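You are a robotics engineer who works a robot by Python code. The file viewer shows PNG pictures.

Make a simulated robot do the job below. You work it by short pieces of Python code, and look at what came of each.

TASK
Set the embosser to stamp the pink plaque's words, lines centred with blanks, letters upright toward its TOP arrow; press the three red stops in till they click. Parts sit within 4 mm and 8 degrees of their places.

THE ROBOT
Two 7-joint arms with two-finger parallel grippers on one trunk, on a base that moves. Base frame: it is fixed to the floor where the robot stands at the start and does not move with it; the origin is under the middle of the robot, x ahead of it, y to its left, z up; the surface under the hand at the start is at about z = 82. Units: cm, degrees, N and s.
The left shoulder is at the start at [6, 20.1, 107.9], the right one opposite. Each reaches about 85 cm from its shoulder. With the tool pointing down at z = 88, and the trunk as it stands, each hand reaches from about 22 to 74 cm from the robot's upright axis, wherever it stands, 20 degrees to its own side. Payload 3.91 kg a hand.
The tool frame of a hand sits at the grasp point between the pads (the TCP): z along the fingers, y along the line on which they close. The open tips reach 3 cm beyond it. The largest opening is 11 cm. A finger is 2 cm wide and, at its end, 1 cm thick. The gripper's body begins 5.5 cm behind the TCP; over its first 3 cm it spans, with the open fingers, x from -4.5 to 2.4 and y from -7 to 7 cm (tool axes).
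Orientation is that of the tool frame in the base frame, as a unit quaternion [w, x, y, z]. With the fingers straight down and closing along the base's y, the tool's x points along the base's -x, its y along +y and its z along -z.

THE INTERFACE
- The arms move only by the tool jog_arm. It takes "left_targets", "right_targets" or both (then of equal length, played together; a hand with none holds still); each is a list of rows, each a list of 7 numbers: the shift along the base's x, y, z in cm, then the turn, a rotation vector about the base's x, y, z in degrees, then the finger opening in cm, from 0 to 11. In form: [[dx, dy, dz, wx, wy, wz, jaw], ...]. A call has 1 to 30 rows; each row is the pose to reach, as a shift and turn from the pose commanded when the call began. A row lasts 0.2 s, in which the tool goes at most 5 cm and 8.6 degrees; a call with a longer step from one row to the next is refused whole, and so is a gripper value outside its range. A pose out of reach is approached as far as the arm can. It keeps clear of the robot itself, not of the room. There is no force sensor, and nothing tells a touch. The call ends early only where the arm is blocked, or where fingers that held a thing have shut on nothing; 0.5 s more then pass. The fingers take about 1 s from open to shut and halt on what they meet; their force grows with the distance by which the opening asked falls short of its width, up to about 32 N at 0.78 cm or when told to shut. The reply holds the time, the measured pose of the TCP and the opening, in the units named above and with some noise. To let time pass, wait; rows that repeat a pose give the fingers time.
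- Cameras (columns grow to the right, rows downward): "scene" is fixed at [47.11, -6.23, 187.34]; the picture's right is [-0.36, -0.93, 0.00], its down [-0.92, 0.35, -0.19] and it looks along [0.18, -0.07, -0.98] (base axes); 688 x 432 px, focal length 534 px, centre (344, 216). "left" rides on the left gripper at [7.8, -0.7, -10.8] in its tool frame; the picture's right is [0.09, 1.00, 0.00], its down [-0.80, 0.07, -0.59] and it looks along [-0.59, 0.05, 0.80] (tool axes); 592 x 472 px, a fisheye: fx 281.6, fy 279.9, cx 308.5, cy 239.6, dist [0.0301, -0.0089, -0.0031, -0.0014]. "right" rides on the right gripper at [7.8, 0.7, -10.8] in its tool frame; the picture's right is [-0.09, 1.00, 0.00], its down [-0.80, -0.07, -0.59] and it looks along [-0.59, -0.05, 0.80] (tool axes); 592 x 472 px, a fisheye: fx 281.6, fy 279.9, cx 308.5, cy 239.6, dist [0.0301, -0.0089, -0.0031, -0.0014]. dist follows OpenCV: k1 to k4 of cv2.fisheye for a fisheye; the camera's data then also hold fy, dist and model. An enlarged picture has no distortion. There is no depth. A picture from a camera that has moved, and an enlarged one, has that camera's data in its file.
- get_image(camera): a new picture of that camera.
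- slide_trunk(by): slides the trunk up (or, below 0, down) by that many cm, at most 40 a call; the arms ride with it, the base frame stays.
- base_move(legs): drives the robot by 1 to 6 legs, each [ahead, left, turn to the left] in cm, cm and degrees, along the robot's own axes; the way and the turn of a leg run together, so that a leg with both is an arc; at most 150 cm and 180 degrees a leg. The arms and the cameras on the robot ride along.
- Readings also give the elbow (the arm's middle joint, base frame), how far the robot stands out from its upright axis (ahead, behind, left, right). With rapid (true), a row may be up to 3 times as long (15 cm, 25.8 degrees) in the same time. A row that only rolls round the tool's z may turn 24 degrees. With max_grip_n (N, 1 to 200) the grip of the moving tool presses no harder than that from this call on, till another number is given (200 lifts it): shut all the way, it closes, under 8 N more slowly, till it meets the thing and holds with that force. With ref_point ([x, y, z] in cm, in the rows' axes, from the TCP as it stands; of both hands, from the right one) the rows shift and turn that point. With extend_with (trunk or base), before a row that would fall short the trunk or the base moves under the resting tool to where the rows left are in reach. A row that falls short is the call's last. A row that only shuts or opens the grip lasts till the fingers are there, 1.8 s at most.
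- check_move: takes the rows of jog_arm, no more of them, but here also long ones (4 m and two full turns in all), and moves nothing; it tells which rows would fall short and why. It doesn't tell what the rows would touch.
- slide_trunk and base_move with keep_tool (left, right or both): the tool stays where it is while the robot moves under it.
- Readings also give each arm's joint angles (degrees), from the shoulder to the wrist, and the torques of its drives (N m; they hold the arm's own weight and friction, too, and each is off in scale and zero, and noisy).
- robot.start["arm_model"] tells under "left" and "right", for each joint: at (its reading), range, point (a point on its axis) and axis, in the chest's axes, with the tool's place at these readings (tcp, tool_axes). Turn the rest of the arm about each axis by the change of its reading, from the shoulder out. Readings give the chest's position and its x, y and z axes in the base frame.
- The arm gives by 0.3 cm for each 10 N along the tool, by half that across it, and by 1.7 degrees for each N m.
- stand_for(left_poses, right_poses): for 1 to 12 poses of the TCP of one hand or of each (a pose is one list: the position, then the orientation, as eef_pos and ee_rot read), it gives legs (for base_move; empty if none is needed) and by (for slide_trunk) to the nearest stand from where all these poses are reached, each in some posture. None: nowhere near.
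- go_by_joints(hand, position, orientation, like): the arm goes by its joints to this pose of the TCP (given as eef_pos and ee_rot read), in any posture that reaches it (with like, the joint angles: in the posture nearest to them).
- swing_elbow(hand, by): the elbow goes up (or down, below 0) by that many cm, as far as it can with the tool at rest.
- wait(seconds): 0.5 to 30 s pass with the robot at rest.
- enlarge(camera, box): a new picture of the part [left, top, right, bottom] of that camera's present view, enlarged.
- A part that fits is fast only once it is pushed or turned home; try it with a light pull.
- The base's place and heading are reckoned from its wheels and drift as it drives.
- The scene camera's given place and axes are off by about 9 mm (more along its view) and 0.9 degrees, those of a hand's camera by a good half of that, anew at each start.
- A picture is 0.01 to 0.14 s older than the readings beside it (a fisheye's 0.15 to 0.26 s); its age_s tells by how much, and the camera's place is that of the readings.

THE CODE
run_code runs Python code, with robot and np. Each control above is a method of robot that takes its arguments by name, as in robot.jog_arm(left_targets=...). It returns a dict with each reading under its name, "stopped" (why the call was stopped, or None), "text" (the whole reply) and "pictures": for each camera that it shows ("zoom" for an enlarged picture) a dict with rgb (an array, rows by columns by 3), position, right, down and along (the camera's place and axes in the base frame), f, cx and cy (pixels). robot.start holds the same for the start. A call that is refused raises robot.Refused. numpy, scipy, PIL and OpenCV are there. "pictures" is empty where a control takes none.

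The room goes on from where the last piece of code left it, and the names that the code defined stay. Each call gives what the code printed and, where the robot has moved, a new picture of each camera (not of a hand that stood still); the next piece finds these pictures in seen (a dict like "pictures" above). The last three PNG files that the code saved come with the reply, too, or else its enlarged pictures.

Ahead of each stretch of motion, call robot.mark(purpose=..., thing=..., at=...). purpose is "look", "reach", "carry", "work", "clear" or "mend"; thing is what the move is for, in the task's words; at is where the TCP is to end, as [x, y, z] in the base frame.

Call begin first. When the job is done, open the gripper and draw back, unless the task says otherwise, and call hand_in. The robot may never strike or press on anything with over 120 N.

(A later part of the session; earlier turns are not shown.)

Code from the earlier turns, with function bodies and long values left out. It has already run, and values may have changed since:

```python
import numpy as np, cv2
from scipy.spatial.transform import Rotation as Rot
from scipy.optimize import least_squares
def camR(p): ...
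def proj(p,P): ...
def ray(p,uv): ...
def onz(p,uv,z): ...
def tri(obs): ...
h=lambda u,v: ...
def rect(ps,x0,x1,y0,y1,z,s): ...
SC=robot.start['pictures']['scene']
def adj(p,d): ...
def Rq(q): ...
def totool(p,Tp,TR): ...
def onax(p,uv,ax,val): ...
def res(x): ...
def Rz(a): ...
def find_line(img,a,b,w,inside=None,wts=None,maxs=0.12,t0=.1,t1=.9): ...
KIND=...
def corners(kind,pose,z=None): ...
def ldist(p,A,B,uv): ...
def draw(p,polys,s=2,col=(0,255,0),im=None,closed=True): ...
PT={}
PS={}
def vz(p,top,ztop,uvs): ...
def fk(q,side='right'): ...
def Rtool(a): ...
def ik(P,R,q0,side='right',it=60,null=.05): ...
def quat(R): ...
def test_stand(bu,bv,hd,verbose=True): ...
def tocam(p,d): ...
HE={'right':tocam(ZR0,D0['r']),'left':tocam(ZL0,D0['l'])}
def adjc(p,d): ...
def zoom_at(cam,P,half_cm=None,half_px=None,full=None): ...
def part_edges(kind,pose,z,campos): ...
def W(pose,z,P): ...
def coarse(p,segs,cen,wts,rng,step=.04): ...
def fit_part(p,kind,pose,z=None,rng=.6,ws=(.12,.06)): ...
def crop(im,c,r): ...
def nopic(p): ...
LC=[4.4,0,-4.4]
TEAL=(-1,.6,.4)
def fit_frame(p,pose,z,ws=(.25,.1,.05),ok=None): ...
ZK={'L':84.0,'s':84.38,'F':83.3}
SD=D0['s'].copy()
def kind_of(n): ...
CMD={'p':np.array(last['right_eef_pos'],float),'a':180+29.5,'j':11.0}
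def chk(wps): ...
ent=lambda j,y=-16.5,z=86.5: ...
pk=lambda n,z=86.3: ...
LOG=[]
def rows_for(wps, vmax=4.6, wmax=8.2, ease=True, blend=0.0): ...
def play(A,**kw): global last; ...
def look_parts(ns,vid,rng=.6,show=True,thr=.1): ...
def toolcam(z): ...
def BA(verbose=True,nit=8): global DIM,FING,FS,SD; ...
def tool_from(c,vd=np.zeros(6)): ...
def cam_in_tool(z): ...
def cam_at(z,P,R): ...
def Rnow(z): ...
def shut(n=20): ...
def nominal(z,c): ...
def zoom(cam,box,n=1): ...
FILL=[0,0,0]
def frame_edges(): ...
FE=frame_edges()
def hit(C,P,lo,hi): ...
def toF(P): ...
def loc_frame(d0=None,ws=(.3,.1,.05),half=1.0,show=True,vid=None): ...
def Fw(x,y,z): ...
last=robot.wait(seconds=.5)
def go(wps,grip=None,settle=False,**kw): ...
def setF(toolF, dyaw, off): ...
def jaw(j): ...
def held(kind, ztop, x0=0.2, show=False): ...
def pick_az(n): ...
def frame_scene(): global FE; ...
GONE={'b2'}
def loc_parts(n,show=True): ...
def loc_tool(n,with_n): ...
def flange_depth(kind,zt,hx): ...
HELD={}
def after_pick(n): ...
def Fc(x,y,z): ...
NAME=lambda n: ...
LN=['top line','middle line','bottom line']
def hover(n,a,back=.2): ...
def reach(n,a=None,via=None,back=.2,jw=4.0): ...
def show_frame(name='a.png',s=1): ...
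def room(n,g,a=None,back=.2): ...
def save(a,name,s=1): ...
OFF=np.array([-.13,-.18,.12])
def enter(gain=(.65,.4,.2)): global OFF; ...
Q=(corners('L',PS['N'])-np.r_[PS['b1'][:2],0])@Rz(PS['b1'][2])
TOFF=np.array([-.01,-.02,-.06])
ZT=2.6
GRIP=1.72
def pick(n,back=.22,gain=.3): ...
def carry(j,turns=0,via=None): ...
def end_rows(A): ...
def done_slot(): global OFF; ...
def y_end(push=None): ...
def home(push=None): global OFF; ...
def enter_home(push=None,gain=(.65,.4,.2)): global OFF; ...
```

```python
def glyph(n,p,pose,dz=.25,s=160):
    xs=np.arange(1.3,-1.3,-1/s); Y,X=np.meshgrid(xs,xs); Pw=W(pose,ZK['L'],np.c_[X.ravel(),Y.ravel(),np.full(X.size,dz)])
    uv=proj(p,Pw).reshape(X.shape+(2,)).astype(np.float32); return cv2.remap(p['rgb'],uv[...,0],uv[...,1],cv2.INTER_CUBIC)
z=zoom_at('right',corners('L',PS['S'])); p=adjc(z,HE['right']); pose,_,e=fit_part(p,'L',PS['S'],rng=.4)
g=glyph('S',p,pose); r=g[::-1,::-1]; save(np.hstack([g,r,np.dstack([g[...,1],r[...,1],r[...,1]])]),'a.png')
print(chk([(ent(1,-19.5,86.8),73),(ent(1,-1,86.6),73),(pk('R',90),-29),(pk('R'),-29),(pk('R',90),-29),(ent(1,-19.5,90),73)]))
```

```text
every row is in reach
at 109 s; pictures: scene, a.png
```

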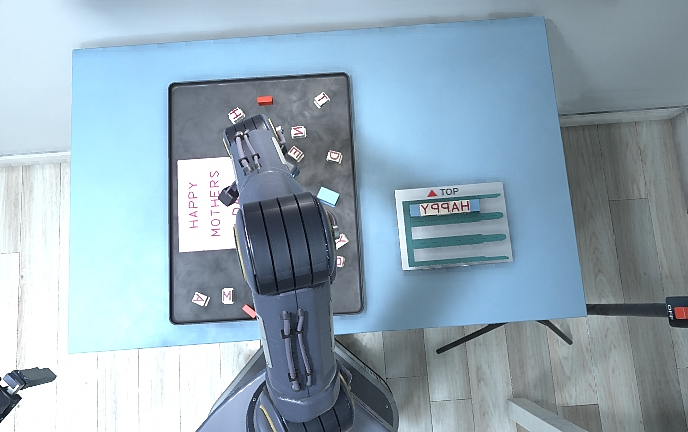

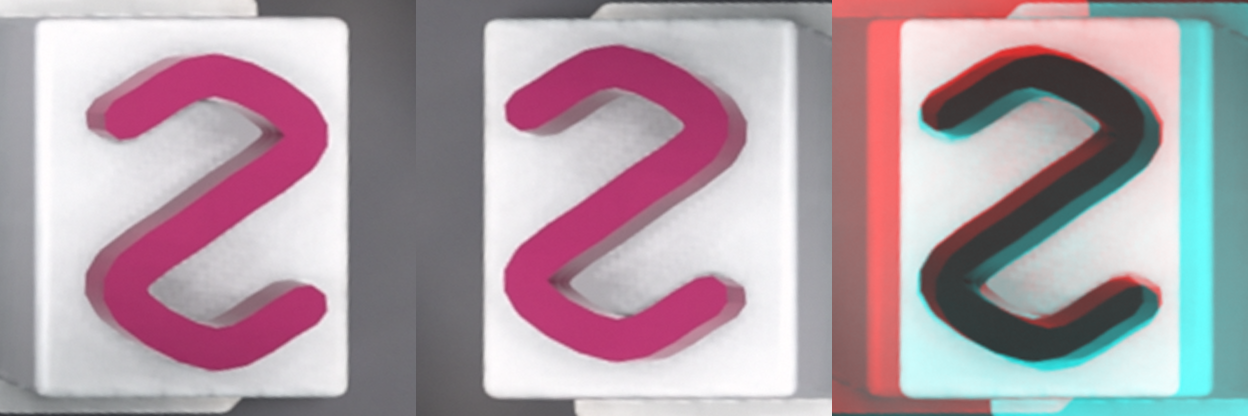

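```python
import inspect
WIN=[[190,40,370,220],[110,50,290,230]]
def loc_frame(d0=None,ws=(.3,.1,.05),half=1.0,show=True,wins=None):
    xT=toF(CMD['p'])[0,0]
    wins=wins or [[205,40,385,220]]+([[110,70,290,250]] if xT>-2 else [])+([[310,70,490,250]] if xT<2 else [])
    zs=[zoom('right',b) for b in wins]
    d=np.zeros(6) if d0 is None else np.r_[d0,0,0,0]
    ps=[adjc(z,HE['right']) for z in zs]; C=toF(ps[0]['position']+d[:3])[0]; T=toF(CMD['p']+d[:3])[0]
    boxes=[((c-1.3,-L-.15,-.1),(c+1.3,.15,1.25)) for c,L in zip(LC,FILL) if L>0]+[((c-1.65,-15.6,-.1),(c+1.65,-13.9,1.5)) for c,L in zip(LC,FILL) if L>14.5]
    boxes+=[(T+[-3,-1.2,-3.1],T+[3,1.2,6]),(T+[-1.7,-half,-4.1],T+[1.7,half+.45,-2])]
    vis=[e for e in FE if not any(hit(C,e[0]+np.outer([.1,.5,.9],e[1]-e[0]),*b) for b in boxes)]
    for wcm in ws:
        obs=[]
        for i,p0 in enumerate(ps):
            p=adj(p0,d)
            for e in vis:
                Pw=W(PS['F'],ZK['F'],e); dep=(Pw-p['position'])@p['along']
                if dep.min()<3: continue
                a,b,c=proj(p,Pw); sc=p['f']/dep[2]
                r=find_line(p['rgb'],a,b,int(min(40,max(2,round(wcm*sc)))),c,TEAL,maxs=.04)
                if r is not None and r[1]>2.0: obs.append((i,Pw[:2],r[0],sc,e[:2]))
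        def f(x):
            q=[adj(p,x) for p in ps]; return np.concatenate([ldist(q[i],*Pw,u)/sc/.02 for i,Pw,u,sc,e in obs]+[x/[.5,.5,.5,.2,.2,.4]])
        s=least_squares(f,d,loss='soft_l1'); d=s.x
    er=s.fun[:-6]*.02
    P,R=tool_from(zs[0],d); rv=np.degrees(Rot.from_matrix(R@Rtool(PS['F'][2]+90).T).as_rotvec())@Rz(PS['F'][2])
    print('frame: n',len(obs),'med',np.median(np.abs(er)).round(3),'tool in F',toF(P)[0],'rot',rv.round(2),'tool-cmd F',(P-CMD['p'])@Rz(PS['F'][2]))
    if show: save(draw(adj(ps[0],d),[W(PS['F'],ZK['F'],e[:2]) for e in vis],col=(255,0,0)),'a.png')
    return P,rv,[adj(p,d) for p in ps]
pick('S'); carry(1); enter()
```

```text
parts ['S', 'B1', 'B2', 'U'] 16 med 0.008 tool-cmd [-0.065  0.024  0.011] sdz 0.028
S [0.01  0.004 0.038] 0.003
t 111.0 cmd [75.65 -0.5  86.28] 127.0 err [-0.09  0.01  0.15] [ 0.   0.  -0.1] gap 2.3 q [ 25  31 -16 104 -14  35  56]
parts ['B1'] 4 med 0.003 tool-cmd [ 0.039  0.086 -0.045] sdz 0.059
held x 0.18 [np.float64(0.19), np.float64(0.18), np.float64(0.17)]
flange [ 1.499 -1.49 ] zt 2.651
held x 0.18 [np.float64(0.19), np.float64(0.17), np.float64(0.16)]
zt 2.59 2.62 2.6
t 114.5 cmd [ 50.71 -40.43  86.9 ] 73.4 err [-0.34 -0.17  0.18] [-0.2  0.3 -0.1] gap 2.3 q [ 86  33 -24  84  24  48  18]
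frame: n 54 med 0.004 tool in F [  0.038 -19.282   3.832] rot [-0.19  0.27 -0.1 ] tool-cmd F [-0.055  0.078  0.127]
held x 0.17 [np.float64(0.18), np.float64(0.18), np.float64(0.09)]
t 116.0 cmd [ 52.22 -35.29  86.52] 73.4 err [-0.19 -0.16  0.21] [0.2 0.1 0. ] gap 2.3 q [ 80  28 -25  94  22  42  22]
frame: n 43 med 0.005 tool in F [  0.046 -14.113   3.561] rot [ 0.11  0.14 -0.07] tool-cmd F [-0.022 -0.114  0.23 ]
torques [-0.48, -13.21, 0.05, -2.25, 0.3, 0.26, -0.07]
held x 0.15 [np.float64(0.16), np.float64(0.16), np.float64(0.14)]
at 116 s; pictures: scene, right, b.png, a.png
```

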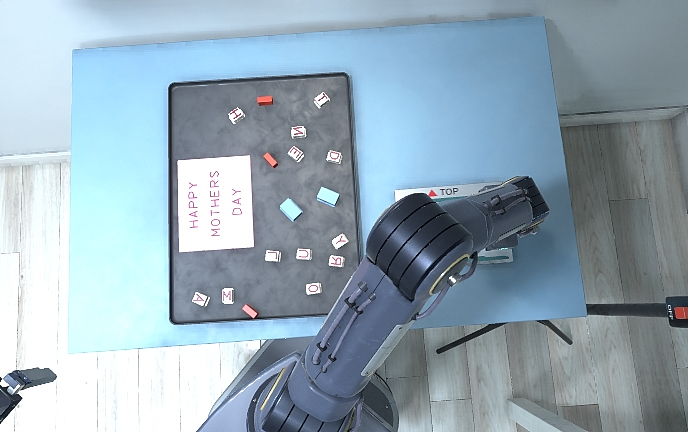

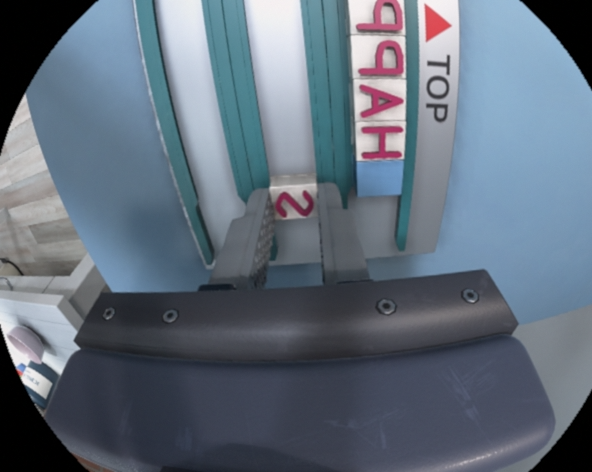

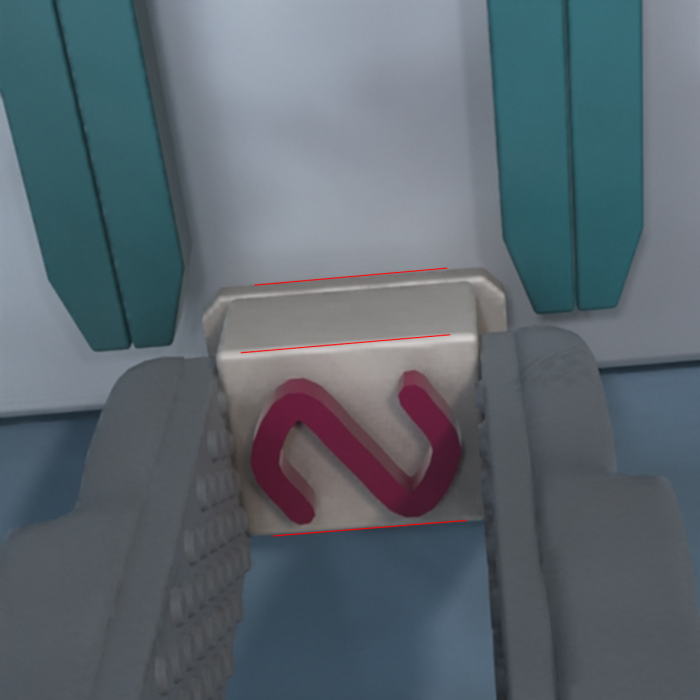

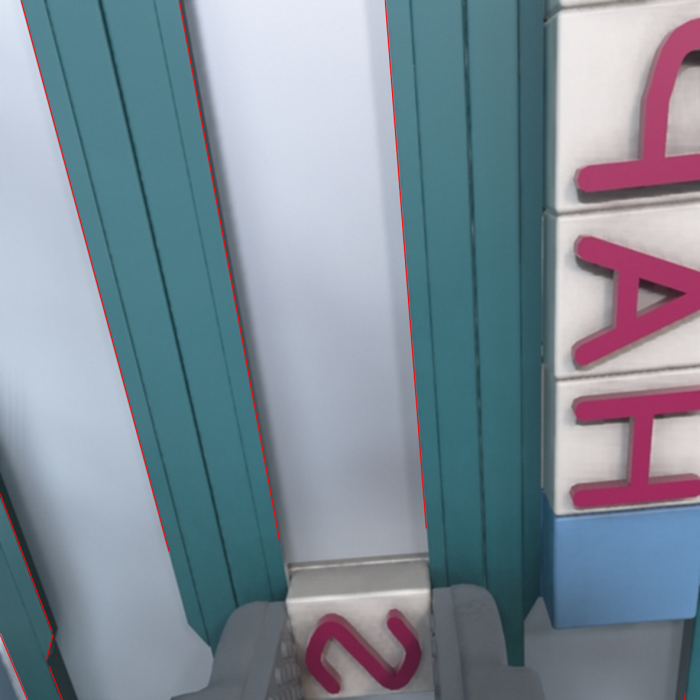

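```python
OFF0=np.array([-.05,-.06,.1])
def done_slot():
    global OFF
    FILL[HELD['j']]+=2*HELD['half']; z=zoom('right',[200,90,390,280]); save(z['rgb'],'c.png',1); OFF=np.array([.5*(OFF[0]+OFF0[0]),OFF0[1],OFF0[2]])
home()
t_=chk([(CMD['p']+[0,0,3.3],70),(pk('R',90),-29),(pk('R'),-29),(pk('R',90),-29),(ent(1,-19.5,90),73)]); print(t_)
assert 'every row' in t_
reach('R',jw=3.7); frame_scene()
```

```text
t 118.5 cmd [ 55.81 -22.98  86.61] 73.4 err [-0.12 -0.21  0.19] [-0.1  0.1  0.1] gap 2.98 q [ 60  19 -28 115  16  29  38]
every row is in reach
t 122.7 cmd [56.21 -5.89 89.9 ] -29.1 err [-0.25  0.01  0.02] [-0.2  0.2 -0. ] gap 3.71 q [-16  14 -78 138   9  22 171]
scene frame [ 0.032  0.036 -0.147] from home [-0.16   0.595  0.453] 64 0.007
at 123 s; pictures: scene, right, c.png
```

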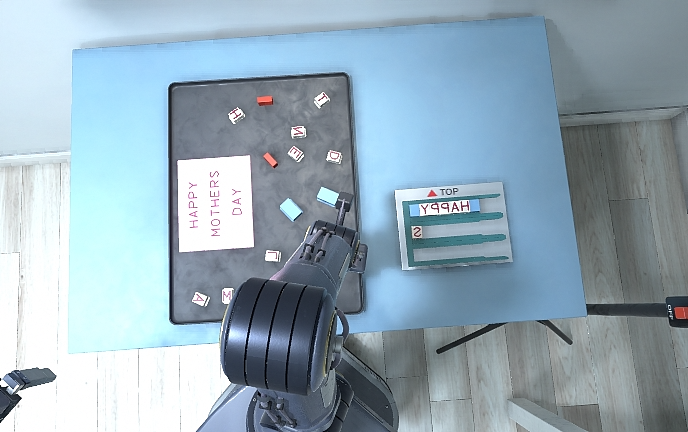

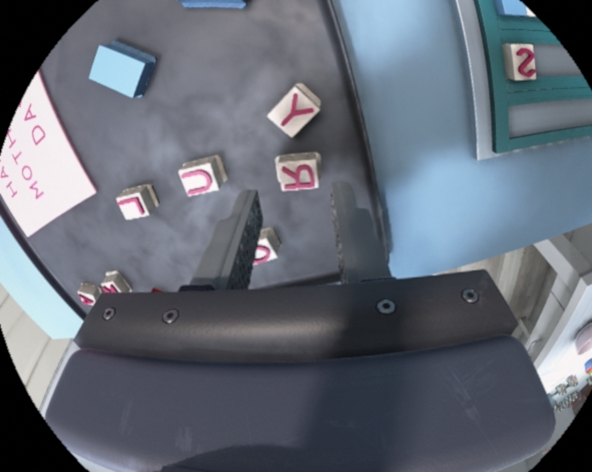

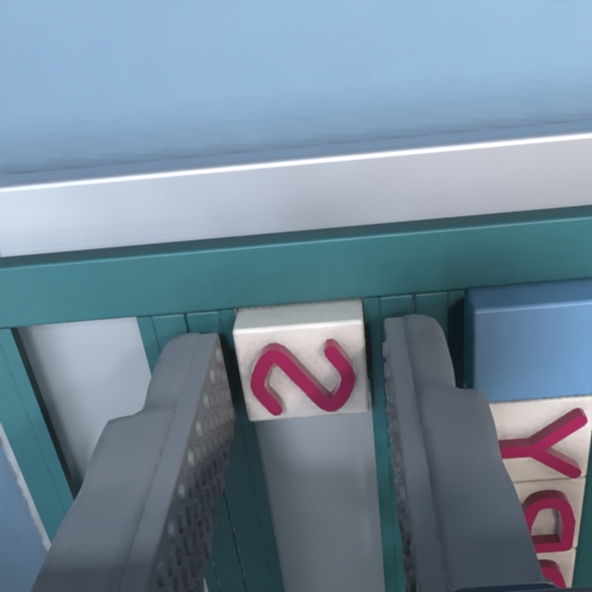

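```python
t_=chk([(pk('R'),CMD['a']),(pk('R',90.3),-25),(ent(1,-19.5,90),73),(ent(1,-19.5,86.6),73),(ent(1,-3,86.6),73)]); print(t_)
assert 'every row' in t_
pick('R'); carry(1); enter()
```

```text
every row is in reach
parts ['R', 'Y2', 'U', 'L', 'B1'] 19 med 0.004 tool-cmd [0.119 0.034 0.02 ] sdz 0.025
R [ 0.003 -0.005 -0.014] 0.004
t 125.1 cmd [56.15 -5.9  86.27] -29.1 err [-0.19 -0.08  0.12] [-0.2  0.4 -0. ] gap 2.35 q [  8  20 -56 138  27  14 153]
parts ['Y2', 'U', 'L'] 12 med 0.002 tool-cmd [ 0.081 -0.053 -0.047] sdz 0.038
held x 0.12 [np.float64(0.13), np.float64(0.13), np.float64(0.12)]
flange [ 1.488 -1.519] zt 2.571
held x 0.13 [np.float64(0.13), np.float64(0.14), np.float64(0.13)]
zt 2.59 2.54 2.58
t 128.8 cmd [ 50.62 -40.42  86.87] 73.2 err [-0.13 -0.1   0.12] [-0.1  0.1 -0.5] gap 2.35 q [ 81  34 -33  84  31  50  14]
frame: n 53 med 0.004 tool in F [  0.037 -19.517   3.712] rot [-0.06  0.09 -0.37] tool-cmd F [ 0.013 -0.097  0.031]
held x 0.12 [np.float64(0.04), np.float64(0.14), np.float64(0.12)]
t 130.4 cmd [ 52.17 -35.17  86.52] 73.2 err [-0.16 -0.13  0.12] [-0.2  0.1 -0.5] gap 2.35 q [ 74  29 -34  95  30  43  17]
frame: n 43 med 0.006 tool in F [ -0.011 -14.252   3.476] rot [-0.13 -0.06 -0.31] tool-cmd F [-0.012 -0.307  0.151]
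torques [-0.8, -12.29, -1.17, -2.44, 0.07, 0.24, 0.03]
held x 0.12 [np.float64(0.13), np.float64(0.13), np.float64(0.12)]
at 130 s; pictures: scene, right, b.png, a.png
```

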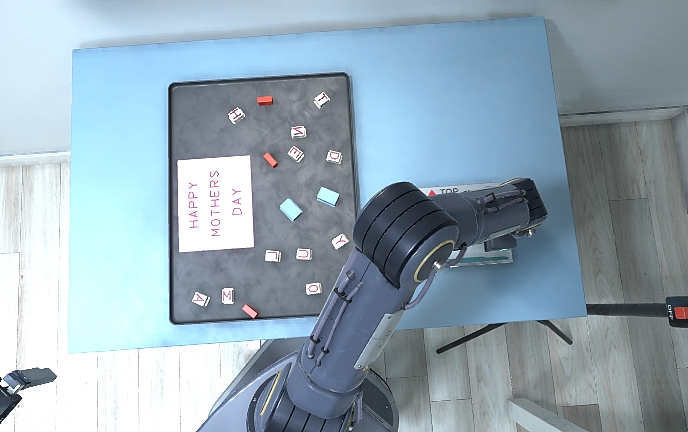

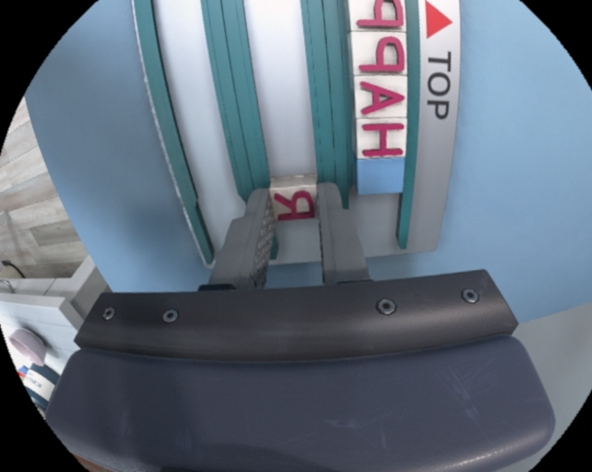

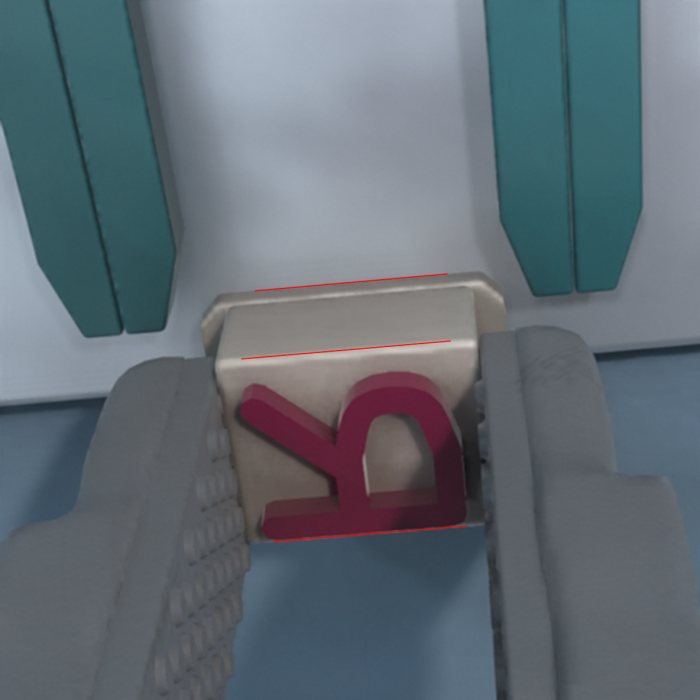

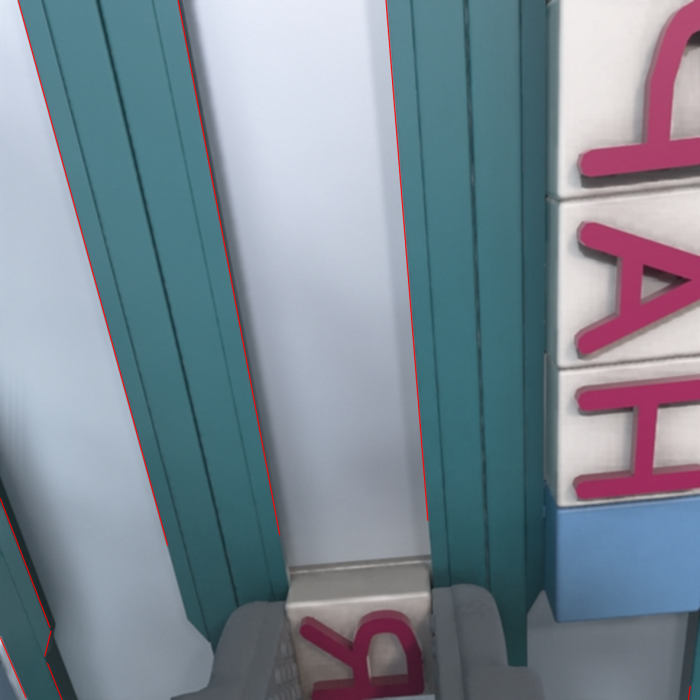

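```python
TOFF=np.array([.03,-.02,-.05])
def scene_part(n):
    k=PT[n][0]; uv=proj(adj(SC,SD),corners(k,PS[n]).mean(0))[0]
    p=adj(zoom('scene',[uv[0]-57,uv[1]-36,uv[0]+58,uv[1]+36]),SD); pose,obs,e=fit_part(p,k,PS[n],rng=.3)
    print('scene',n,pose-PS[n],len(obs),round(e,3)); return len(obs)>=3 and e<.06 and np.abs(pose-PS[n])[:2].max()<.08 and abs(pose[2]-PS[n][2])<1.5
def grab(n,a=None,via=None,back=.25,jw=3.8):
    if not scene_part(n): reach(n,a,via,jw=jw); frame_scene(); pick(n); return
    k=PT[n][0]; a0=PS[n][2]+90; a=a0 if a is None else a0+180*round((a-a0)/180); hv=hover(n,a,back); tg=hv-[0,0,3.6]; hv=hv+[0,0,.6]
    up=CMD['p']+[0,0,1.5]; up2=np.r_[CMD['p'][:2],hv[2]-.6]
    w=[(up,CMD['a'],CMD['j']),(up2,CMD['a']+np.clip((a-CMD['a'])*.05,-3,3),CMD['j'])]+([(np.r_[via,hv[2]],(a+CMD['a'])/2,jw)] if via is not None else [])+[(hv,a-np.clip((a-CMD['a'])*.03,-2,2),jw),(tg+[0,0,1.5],a,jw)]
    t_=chk([(p,a_) for p,a_,_ in w]+[(tg,a)]); assert 'every row' in t_, t_
    robot.mark(purpose='reach',thing=NAME(n),at=[float(v) for v in tg])
    A=rows_for(w,blend=1.2); A[3:,4]=jw; A[:3,4]=CMD['j']
    play(np.vstack([A,np.r_[tg+[0,0,.7],a,jw],np.r_[tg,a,jw],np.r_[tg,a,GRIP]])); GONE.add(n)
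    assert abs(last['right_finger_gap']-2*KIND[k][0])<.25
    frame_scene(); after_pick(n)
OFF0=np.array([-.02,-.09,.1])
home(); grab('E'); carry(1); enter()
```

```text
t 132.7 cmd [ 55.3  -24.8   86.59] 73.2 err [-0.37 -0.07  0.1 ] [-0.1  0.1  0.2] gap 2.99 q [ 56  22 -37 113  24  32  28]
scene E [0.    0.001 0.075] 4 0.005
t 137.1 cmd [80.02 -6.26 86.29] 120.9 err [-0.13 -0.19  0.11] [ 0.2  0.1 -0.1] gap 2.31 q [ 24  37 -28  91   4  41  41]
scene frame [ 0.022  0.048 -0.158] from home [-0.139  0.644  0.295] 62 0.007
parts ['s2', 'B2'] 8 med 0.004 tool-cmd [ 0.002 -0.142 -0.011] sdz 0.03
held x 0.31 [np.float64(0.32), np.float64(0.31), np.float64(0.31)]
flange [ 1.486 -1.5  ] zt 2.664
held x 0.3 [np.float64(0.31), np.float64(0.29), np.float64(0.29)]
zt 2.64 2.63 2.63
t 140.3 cmd [ 50.54 -40.49  86.93] 73.1 err [-0.03 -0.07  0.1 ] [-0.1  0.3  0.1] gap 2.31 q [ 80  35 -35  84  32  50  13]
frame: n 58 med 0.004 tool in F [  0.023 -19.547   3.908] rot [-0.21  0.27 -0.05] tool-cmd F [0.004 0.013 0.176]
held x 0.3 [np.float64(0.3), np.float64(0.32), np.float64(0.29)]
t 141.8 cmd [ 52.09 -35.31  86.54] 73.1 err [-0.19 -0.21  0.23] [-0.1 -0.1  0.2] gap 2.31 q [ 73  30 -35  95  30  44  16]
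frame: n 43 med 0.006 tool in F [  0.041 -14.331   3.573] rot [-0.01  0.01  0.15] tool-cmd F [ 0.038 -0.18   0.227]
torques [-0.37, -12.47, -1.14, -1.86, 0.01, 0.39, -0.07]
held x 0.28 [np.float64(0.28), np.float64(0.29), np.float64(0.27)]
at 142 s; pictures: scene, c.png, b.png, a.png
```

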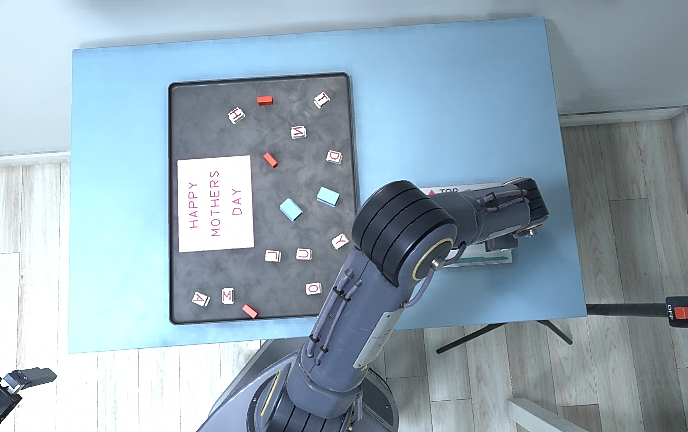

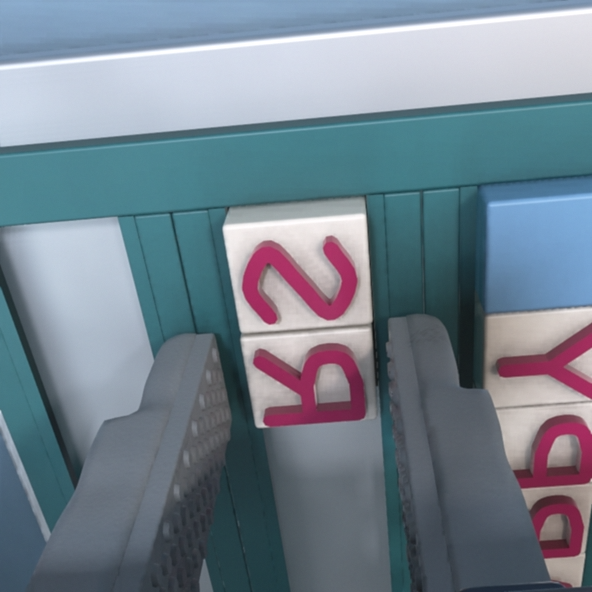

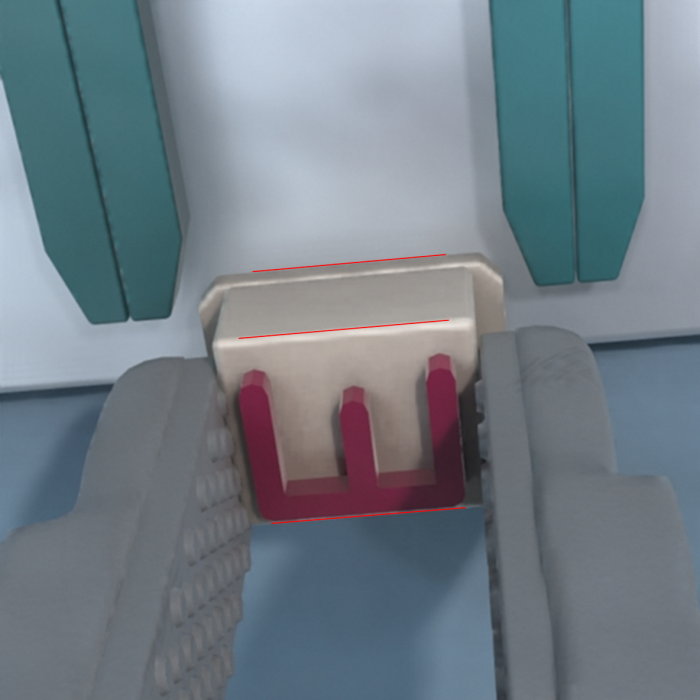

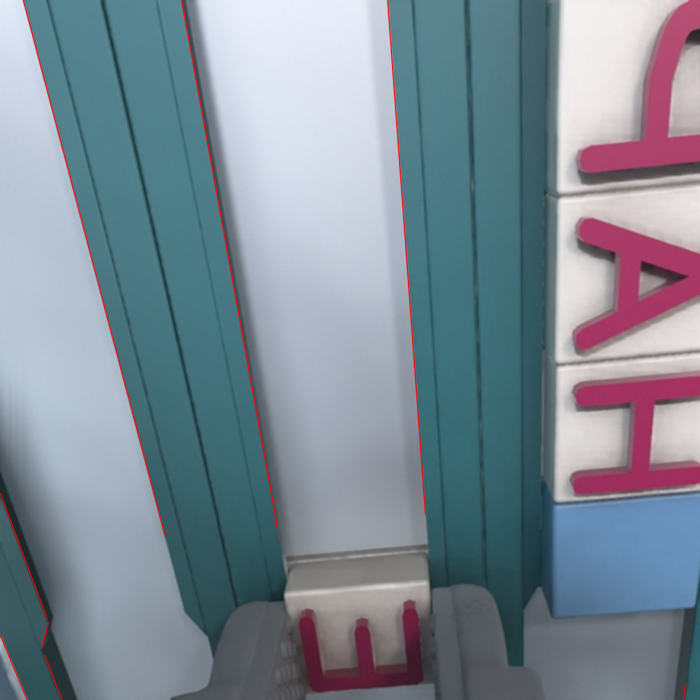

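```python
home(); grab('H2',a=16); carry(1); enter()
```

```text
t 144.1 cmd [ 54.61 -26.8   86.6 ] 73.1 err [-0.31 -0.09  0.1 ] [0.1 0.2 0.1] gap 3.0 q [ 59  23 -38 110  27  34  24]
scene H2 [-0.002  0.002  0.027] 3 0.001
t 148.7 cmd [91.83  2.45 86.29] 15.9 err [-0.17 -0.12  0.05] [-0.1  0.1  0. ] gap 2.28 q [  9  60 -50  61  29  61 146]
scene frame [-0.124  0.143 -0.173] from home [-0.263  0.786  0.122] 60 0.008
parts ['s1'] 4 med 0.004 tool-cmd [ 0.125 -0.045 -0.176] sdz 0.095
held x 0.09 [np.float64(0.01), np.float64(0.09), np.float64(0.11)]
flange [ 1.494 -1.548] zt 2.408
held x 0.15 [np.float64(0.07), np.float64(0.16), np.float64(0.16)]
zt 2.47 2.38 2.49
t 153.0 cmd [ 50.37 -40.18  86.78] 72.9 err [-0.17 -0.21  0.13] [ 0.   0.  -0.3] gap 2.31 q [ 81  34 -33  84  31  50  14]
frame: n 50 med 0.004 tool in F [  0.066 -19.513   3.619] rot [-0.02  0.07 -0.35] tool-cmd F [ 0.085 -0.103  0.033]
held x 0.15 [np.float64(0.07), np.float64(0.16), np.float64(0.07)]
t 154.4 cmd [ 51.92 -34.95  86.42] 72.9 err [-0.17 -0.19  0.16] [-0.2  0.1 -0.3] gap 2.31 q [ 74  29 -34  96  30  42  17]
frame: n 40 med 0.006 tool in F [ -0.008 -14.21    3.353] rot [-0.15 -0.04 -0.3 ] tool-cmd F [ 0.054 -0.255  0.122]
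torques [-0.77, -12.9, -0.95, -2.04, 0.17, 0.31, -0.03]
held x 0.17 [np.float64(0.17), np.float64(0.17), np.float64(0.17)]
at 154 s; pictures: scene, c.png, b.png, a.png
```

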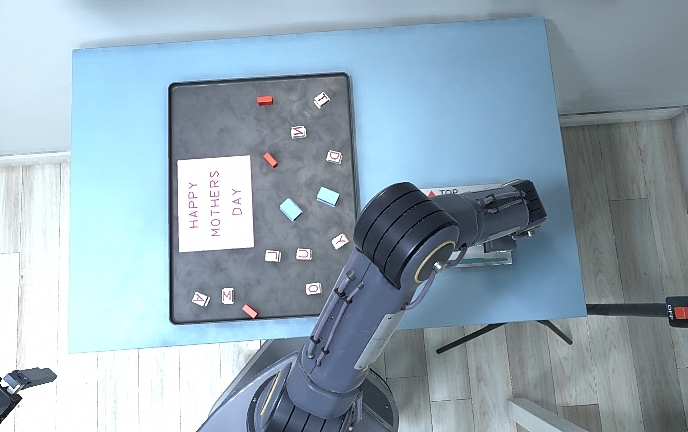

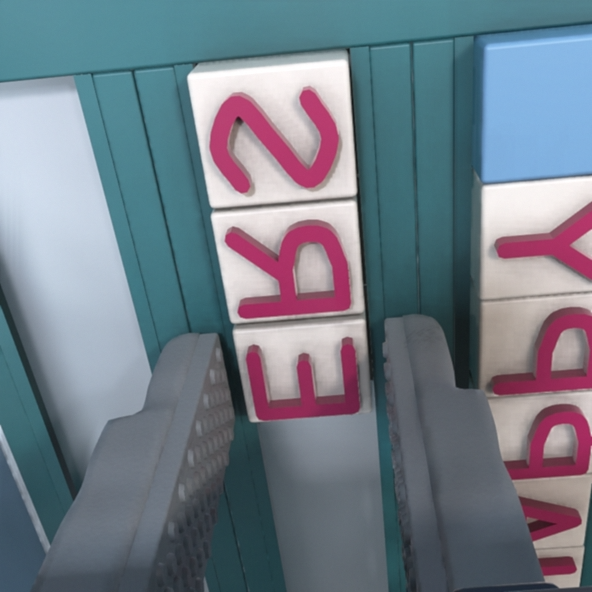

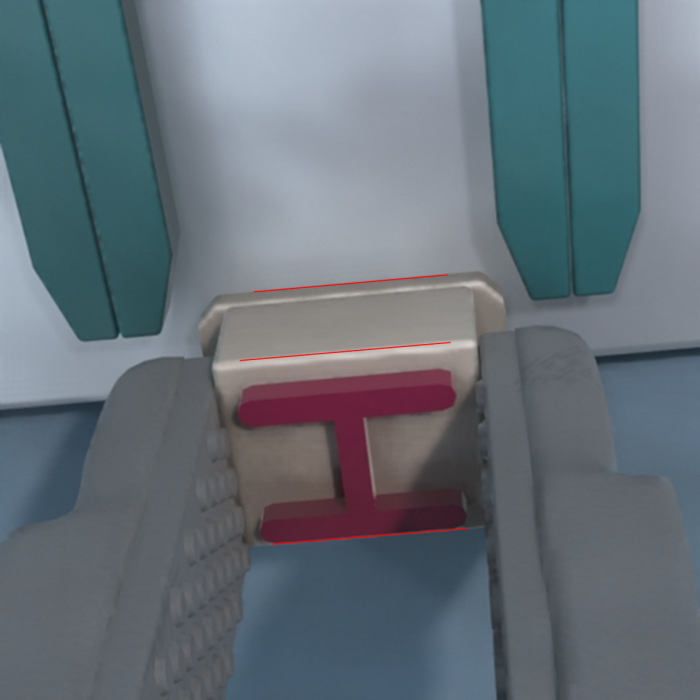

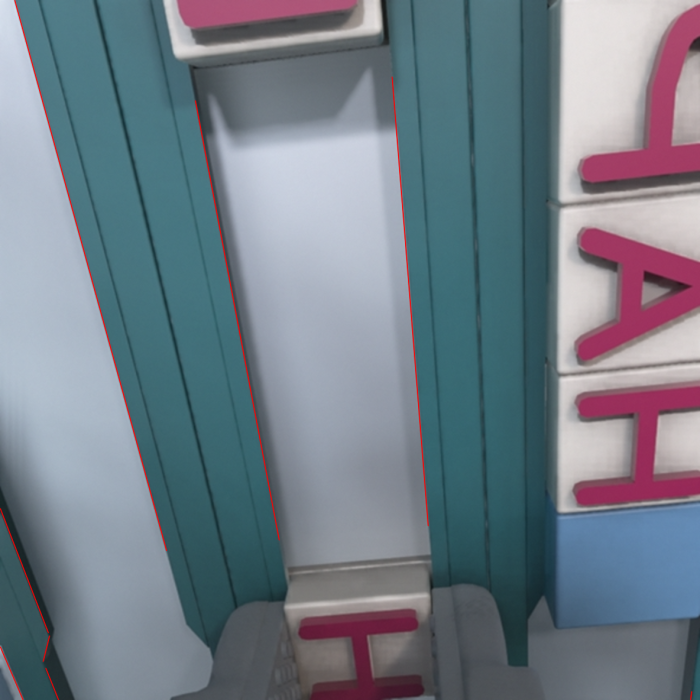

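```python
OFF0=np.array([.03,-.09,.08])
home(); TOFF=np.array([.1,-.04,-.17]); grab('T'); carry(1); enter()
print(chk([(ent(1,-9,86.6),73),(ent(1,-9,90),76),(pk('O',90.5),166.6),(pk('O'),166.6),(pk('O',90.5),163),(ent(1,-19.5,90),73)]))
print(chk([(ent(1,-9,86.6),73),(ent(1,-9,90),76),([58,-5,90],72),(pk('M',90.5),70.6),(pk('M'),70.6),(pk('M',90.5),70),([58,-10,90],72),(ent(1,-19.5,90),73)]))
```

```text
t 156.3 cmd [ 53.94 -28.39  86.47] 72.9 err [-0.26 -0.08  0.13] [-0.1  0.2 -0.3] gap 3.0 q [ 63  24 -36 107  27  35  24]
scene T [-0.    -0.002 -0.111] 4 0.02
t 160.4 cmd [ 88.41 -15.24  86.41] 16.5 err [-0.2  -0.14 -0.06] [-0.   0.2 -0.2] gap 2.29 q [ 28  55 -49  59  30  62 127]
scene frame [-0.03   0.039 -0.217] from home [-0.292  0.825 -0.095] 58 0.008
parts ['s1'] 4 med 0.003 tool-cmd [ 0.07  -0.229 -0.124] sdz 0.08
held x 0.33 [np.float64(0.33), np.float64(0.32), np.float64(0.33)]
flange [ 1.496 -1.505] zt 2.597
held x 0.33 [np.float64(0.33), np.float64(0.32), np.float64(0.33)]
zt 2.65 2.57 2.6
t 163.8 cmd [ 50.19 -40.28  86.91] 72.7 err [-0.18 -0.23  0.12] [-0.1  0.3 -0.1] gap 2.32 q [ 81  34 -33  85  31  50  14]
frame: n 58 med 0.005 tool in F [  0.    -19.693   3.946] rot [-0.23  0.34 -0.2 ] tool-cmd F [ 0.041 -0.103  0.229]
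held x 0.33 [np.float64(0.34), np.float64(0.33), np.float64(0.25)]
t 165.4 cmd [ 51.81 -35.07  86.51] 72.7 err [-0.17 -0.3   0.24] [-0.1  0.1 -0.2] gap 2.32 q [ 74  29 -33  95  29  43  17]
frame: n 38 med 0.006 tool in F [  0.012 -14.544   3.525] rot [-0.1   0.06 -0.39] tool-cmd F [ 0.052 -0.409  0.207]
torques [0.21, -12.46, -0.94, -1.66, 0.03, 0.41, -0.06]
held x 0.32 [np.float64(0.32), np.float64(0.33), np.float64(0.32)]
every row is in reach
every row is in reach
at 165 s; pictures: scene, c.png, b.png, a.png
```

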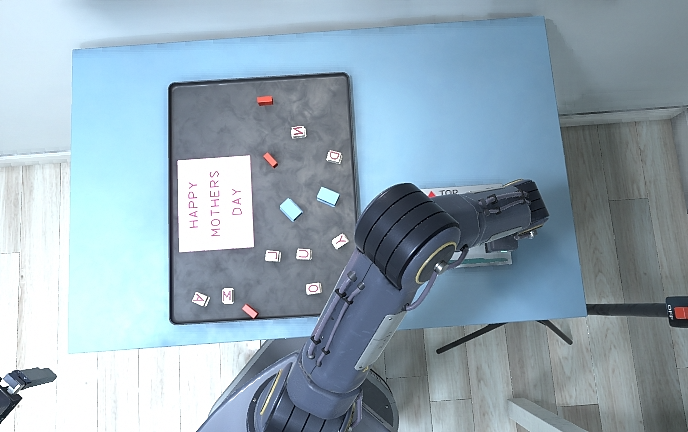

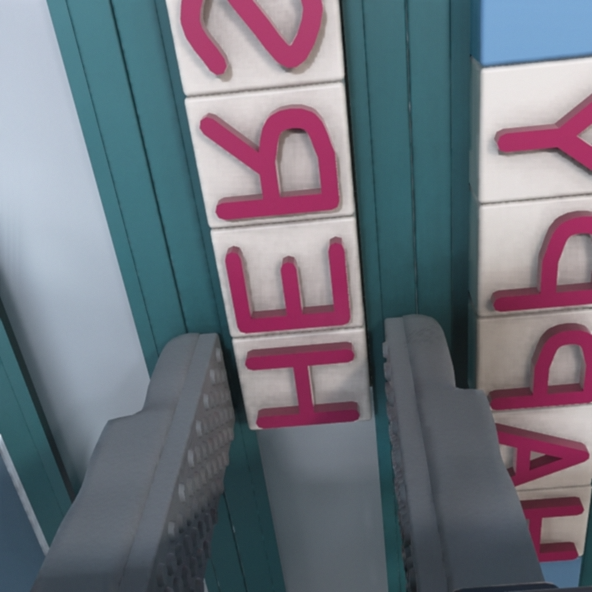

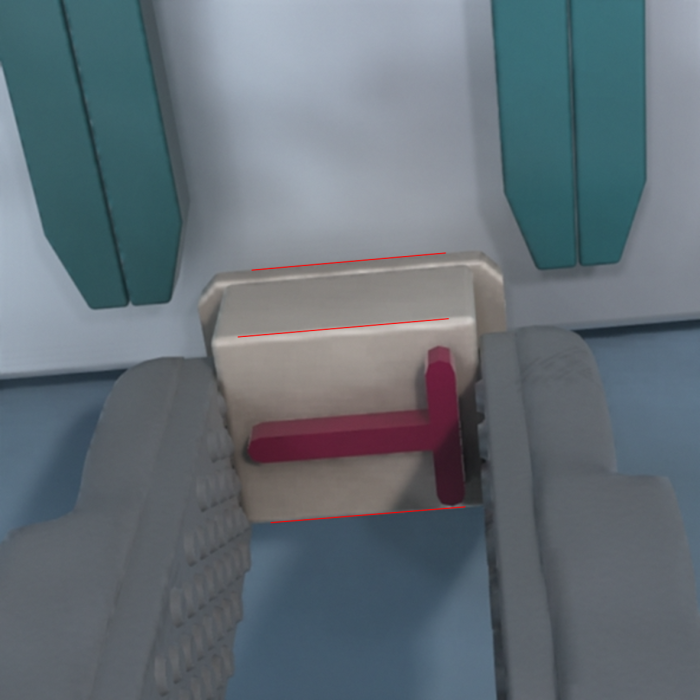

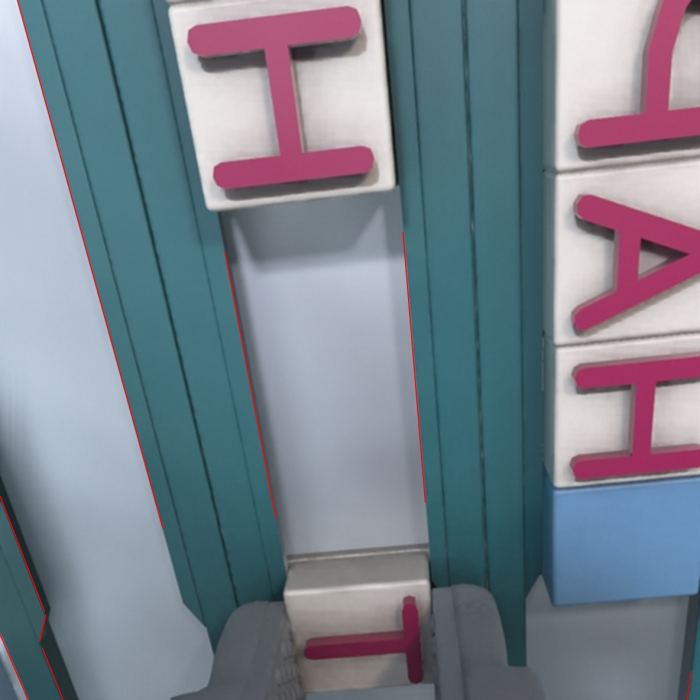

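```python
CHECKED={n for n in ('O','M','A2','Y2','B1','B2','D') if scene_part(n)}
_sp=scene_part
def scene_part(n): return n in CHECKED or _sp(n)
home(); TOFF=np.array([.06,.03,-.03]); grab('O',a=166)
```

```text
scene O [-0.006 -0.01   0.011] 3 0.005
scene M [-0.003  0.004 -0.054] 4 0.014
scene A2 [-0.001  0.003 -0.014] 4 0.002
scene Y2 [-0.003  0.009  0.078] 3 0.001
scene B1 [-0.002  0.001 -0.072] 4 0.011
scene B2 [-0.001  0.001 -0.009] 4 0.02
scene D [-0.002  0.004 -0.051] 4 0.009
t 167.1 cmd [ 53.25 -30.38  86.55] 72.7 err [-0.13 -0.17  0.12] [ 0.2  0.3 -0.1] gap 3.02 q [ 67  25 -34 104  27  38  22]
t 171.7 cmd [53.2   0.05 86.27] 166.8 err [-0.22 -0.09  0.33] [ 0.1  0.2 -0.1] gap 2.33 q [ 27  12 -21 148 -55  11  49]
scene frame [-0.004  0.029 -0.086] from home [-0.296  0.854 -0.181] 56 0.01
parts ['s3'] 4 med 0.004 tool-cmd [-0.07   0.164  0.023] sdz 0.08
held x 0.16 [np.float64(0.16), np.float64(0.16), np.float64(0.15)]
flange [ 1.491 -1.494] zt 2.67
held x 0.14 [np.float64(0.15), np.float64(0.15), np.float64(0.14)]
zt 2.65 2.64 2.63
at 172 s; pictures: scene, right, c.png, b.png
```

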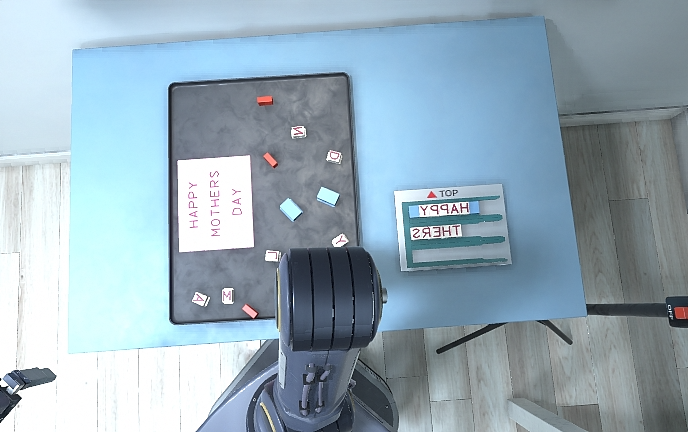

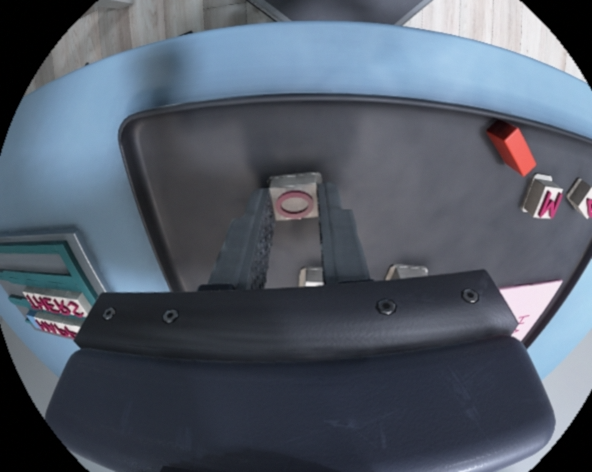

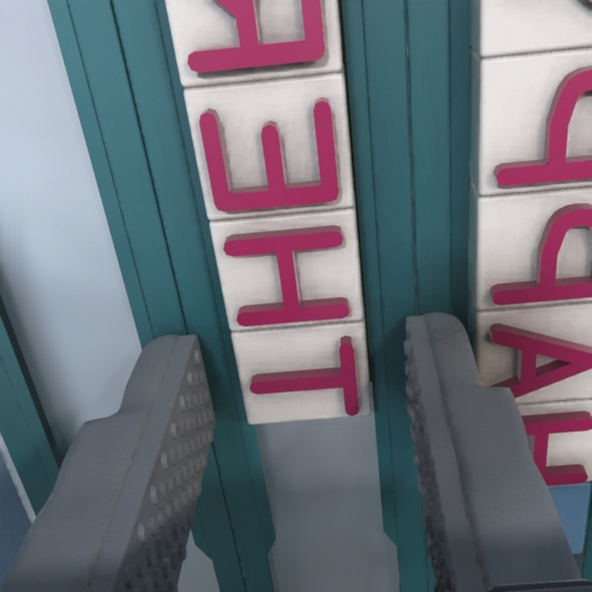

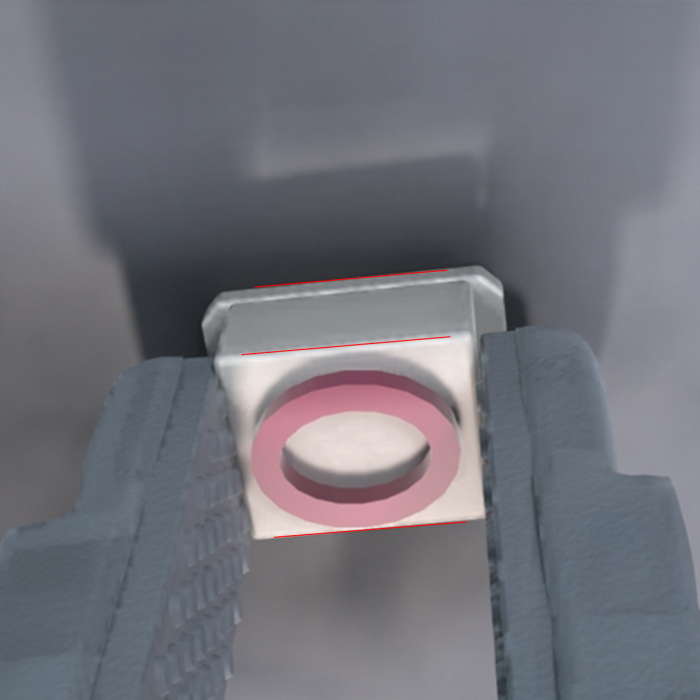

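```python
OFF=np.array([-.02,-.07,.1])
carry(1); enter(); home(); TOFF=np.array([.05,.08,-.02]); grab('M',via=[59,-3])
```

```text
t 175.2 cmd [ 50.27 -40.1   86.92] 72.6 err [-0.21 -0.15  0.07] [-0.1 -0.1 -0.2] gap 2.33 q [ 78  35 -38  85  36  51  11]
frame: n 53 med 0.004 tool in F [  0.07  -19.494   3.901] rot [-0.07 -0.06 -0.34] tool-cmd F [ 0.05  -0.074  0.174]
held x 0.15 [np.float64(0.07), np.float64(0.15), np.float64(0.14)]
t 176.6 cmd [ 51.85 -34.89  86.54] 72.6 err [-0.41 -0.4   0.29] [-0.3 -0.  -0. ] gap 2.33 q [ 70  30 -39  96  34  44  13]
frame: n 34 med 0.007 tool in F [ -0.007 -14.53    3.582] rot [-0.19 -0.16 -0.07] tool-cmd F [ 0.019 -0.551  0.238]
torques [-0.81, -11.14, -1.24, -0.84, -0.15, 0.66, 0.01]
held x 0.12 [np.float64(0.13), np.float64(0.13), np.float64(0.11)]
Traceback (most recent call last):
  File "code60", line 3, in <module>
    carry(1); enter(); home(); TOFF=np.array([.05,.08,-.02]); grab('M',via=[59,-3])
                       ~~~~^^
  File "code51", line 18, in home
    assert -.4<o[1]-OFF[1]<.3 and abs(H['z']-zg)<.15, 'not in the channel as planned'
           ^^^^^^^^^^^^^^^^^^^^^^^^^^^^^^^^^^^^^^^^^
AssertionError: not in the channel as planned
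at 177 s; pictures: scene, right, b.png, a.png
```

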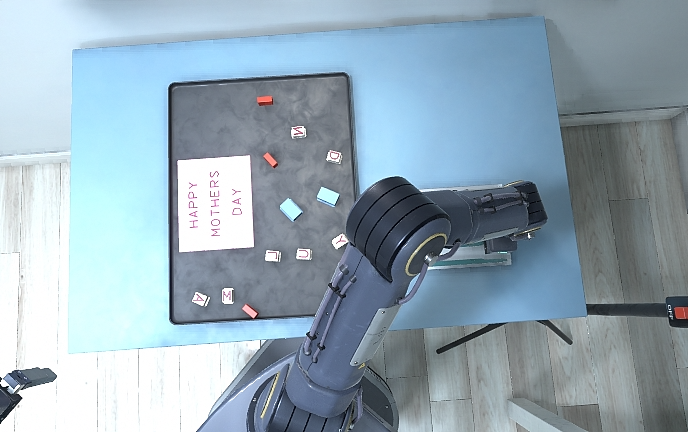

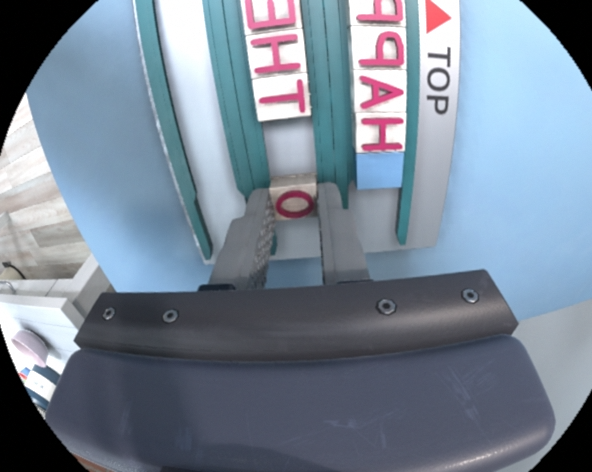

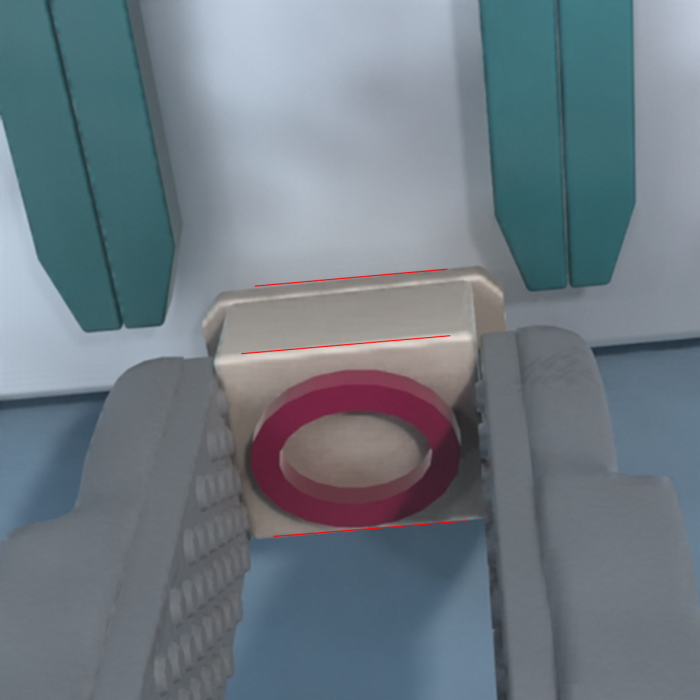

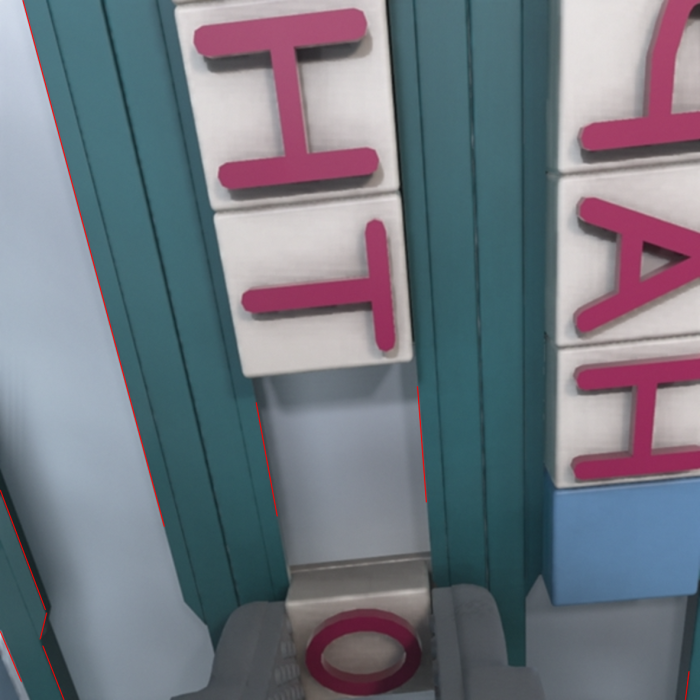

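```python
z=zoom('right',[245,140,345,240]); save(z['rgb'],'b.png',2)
z=zoom('scene',[390,178,520,274]); p=adj(z,SD)
pl=W(PS['F'],ZK['F']-.6,[[-7.2,2.4,0],[-7.2,-19.4,0],[9.0,-19.4,0],[9.0,2.4,0]])
save(draw(p,[pl]+[W(PS['F'],ZK['F'],e[:2]) for e in FE],col=(255,0,0)),'a.png')
```

```text
at 177 s; pictures: b.png, a.png
```

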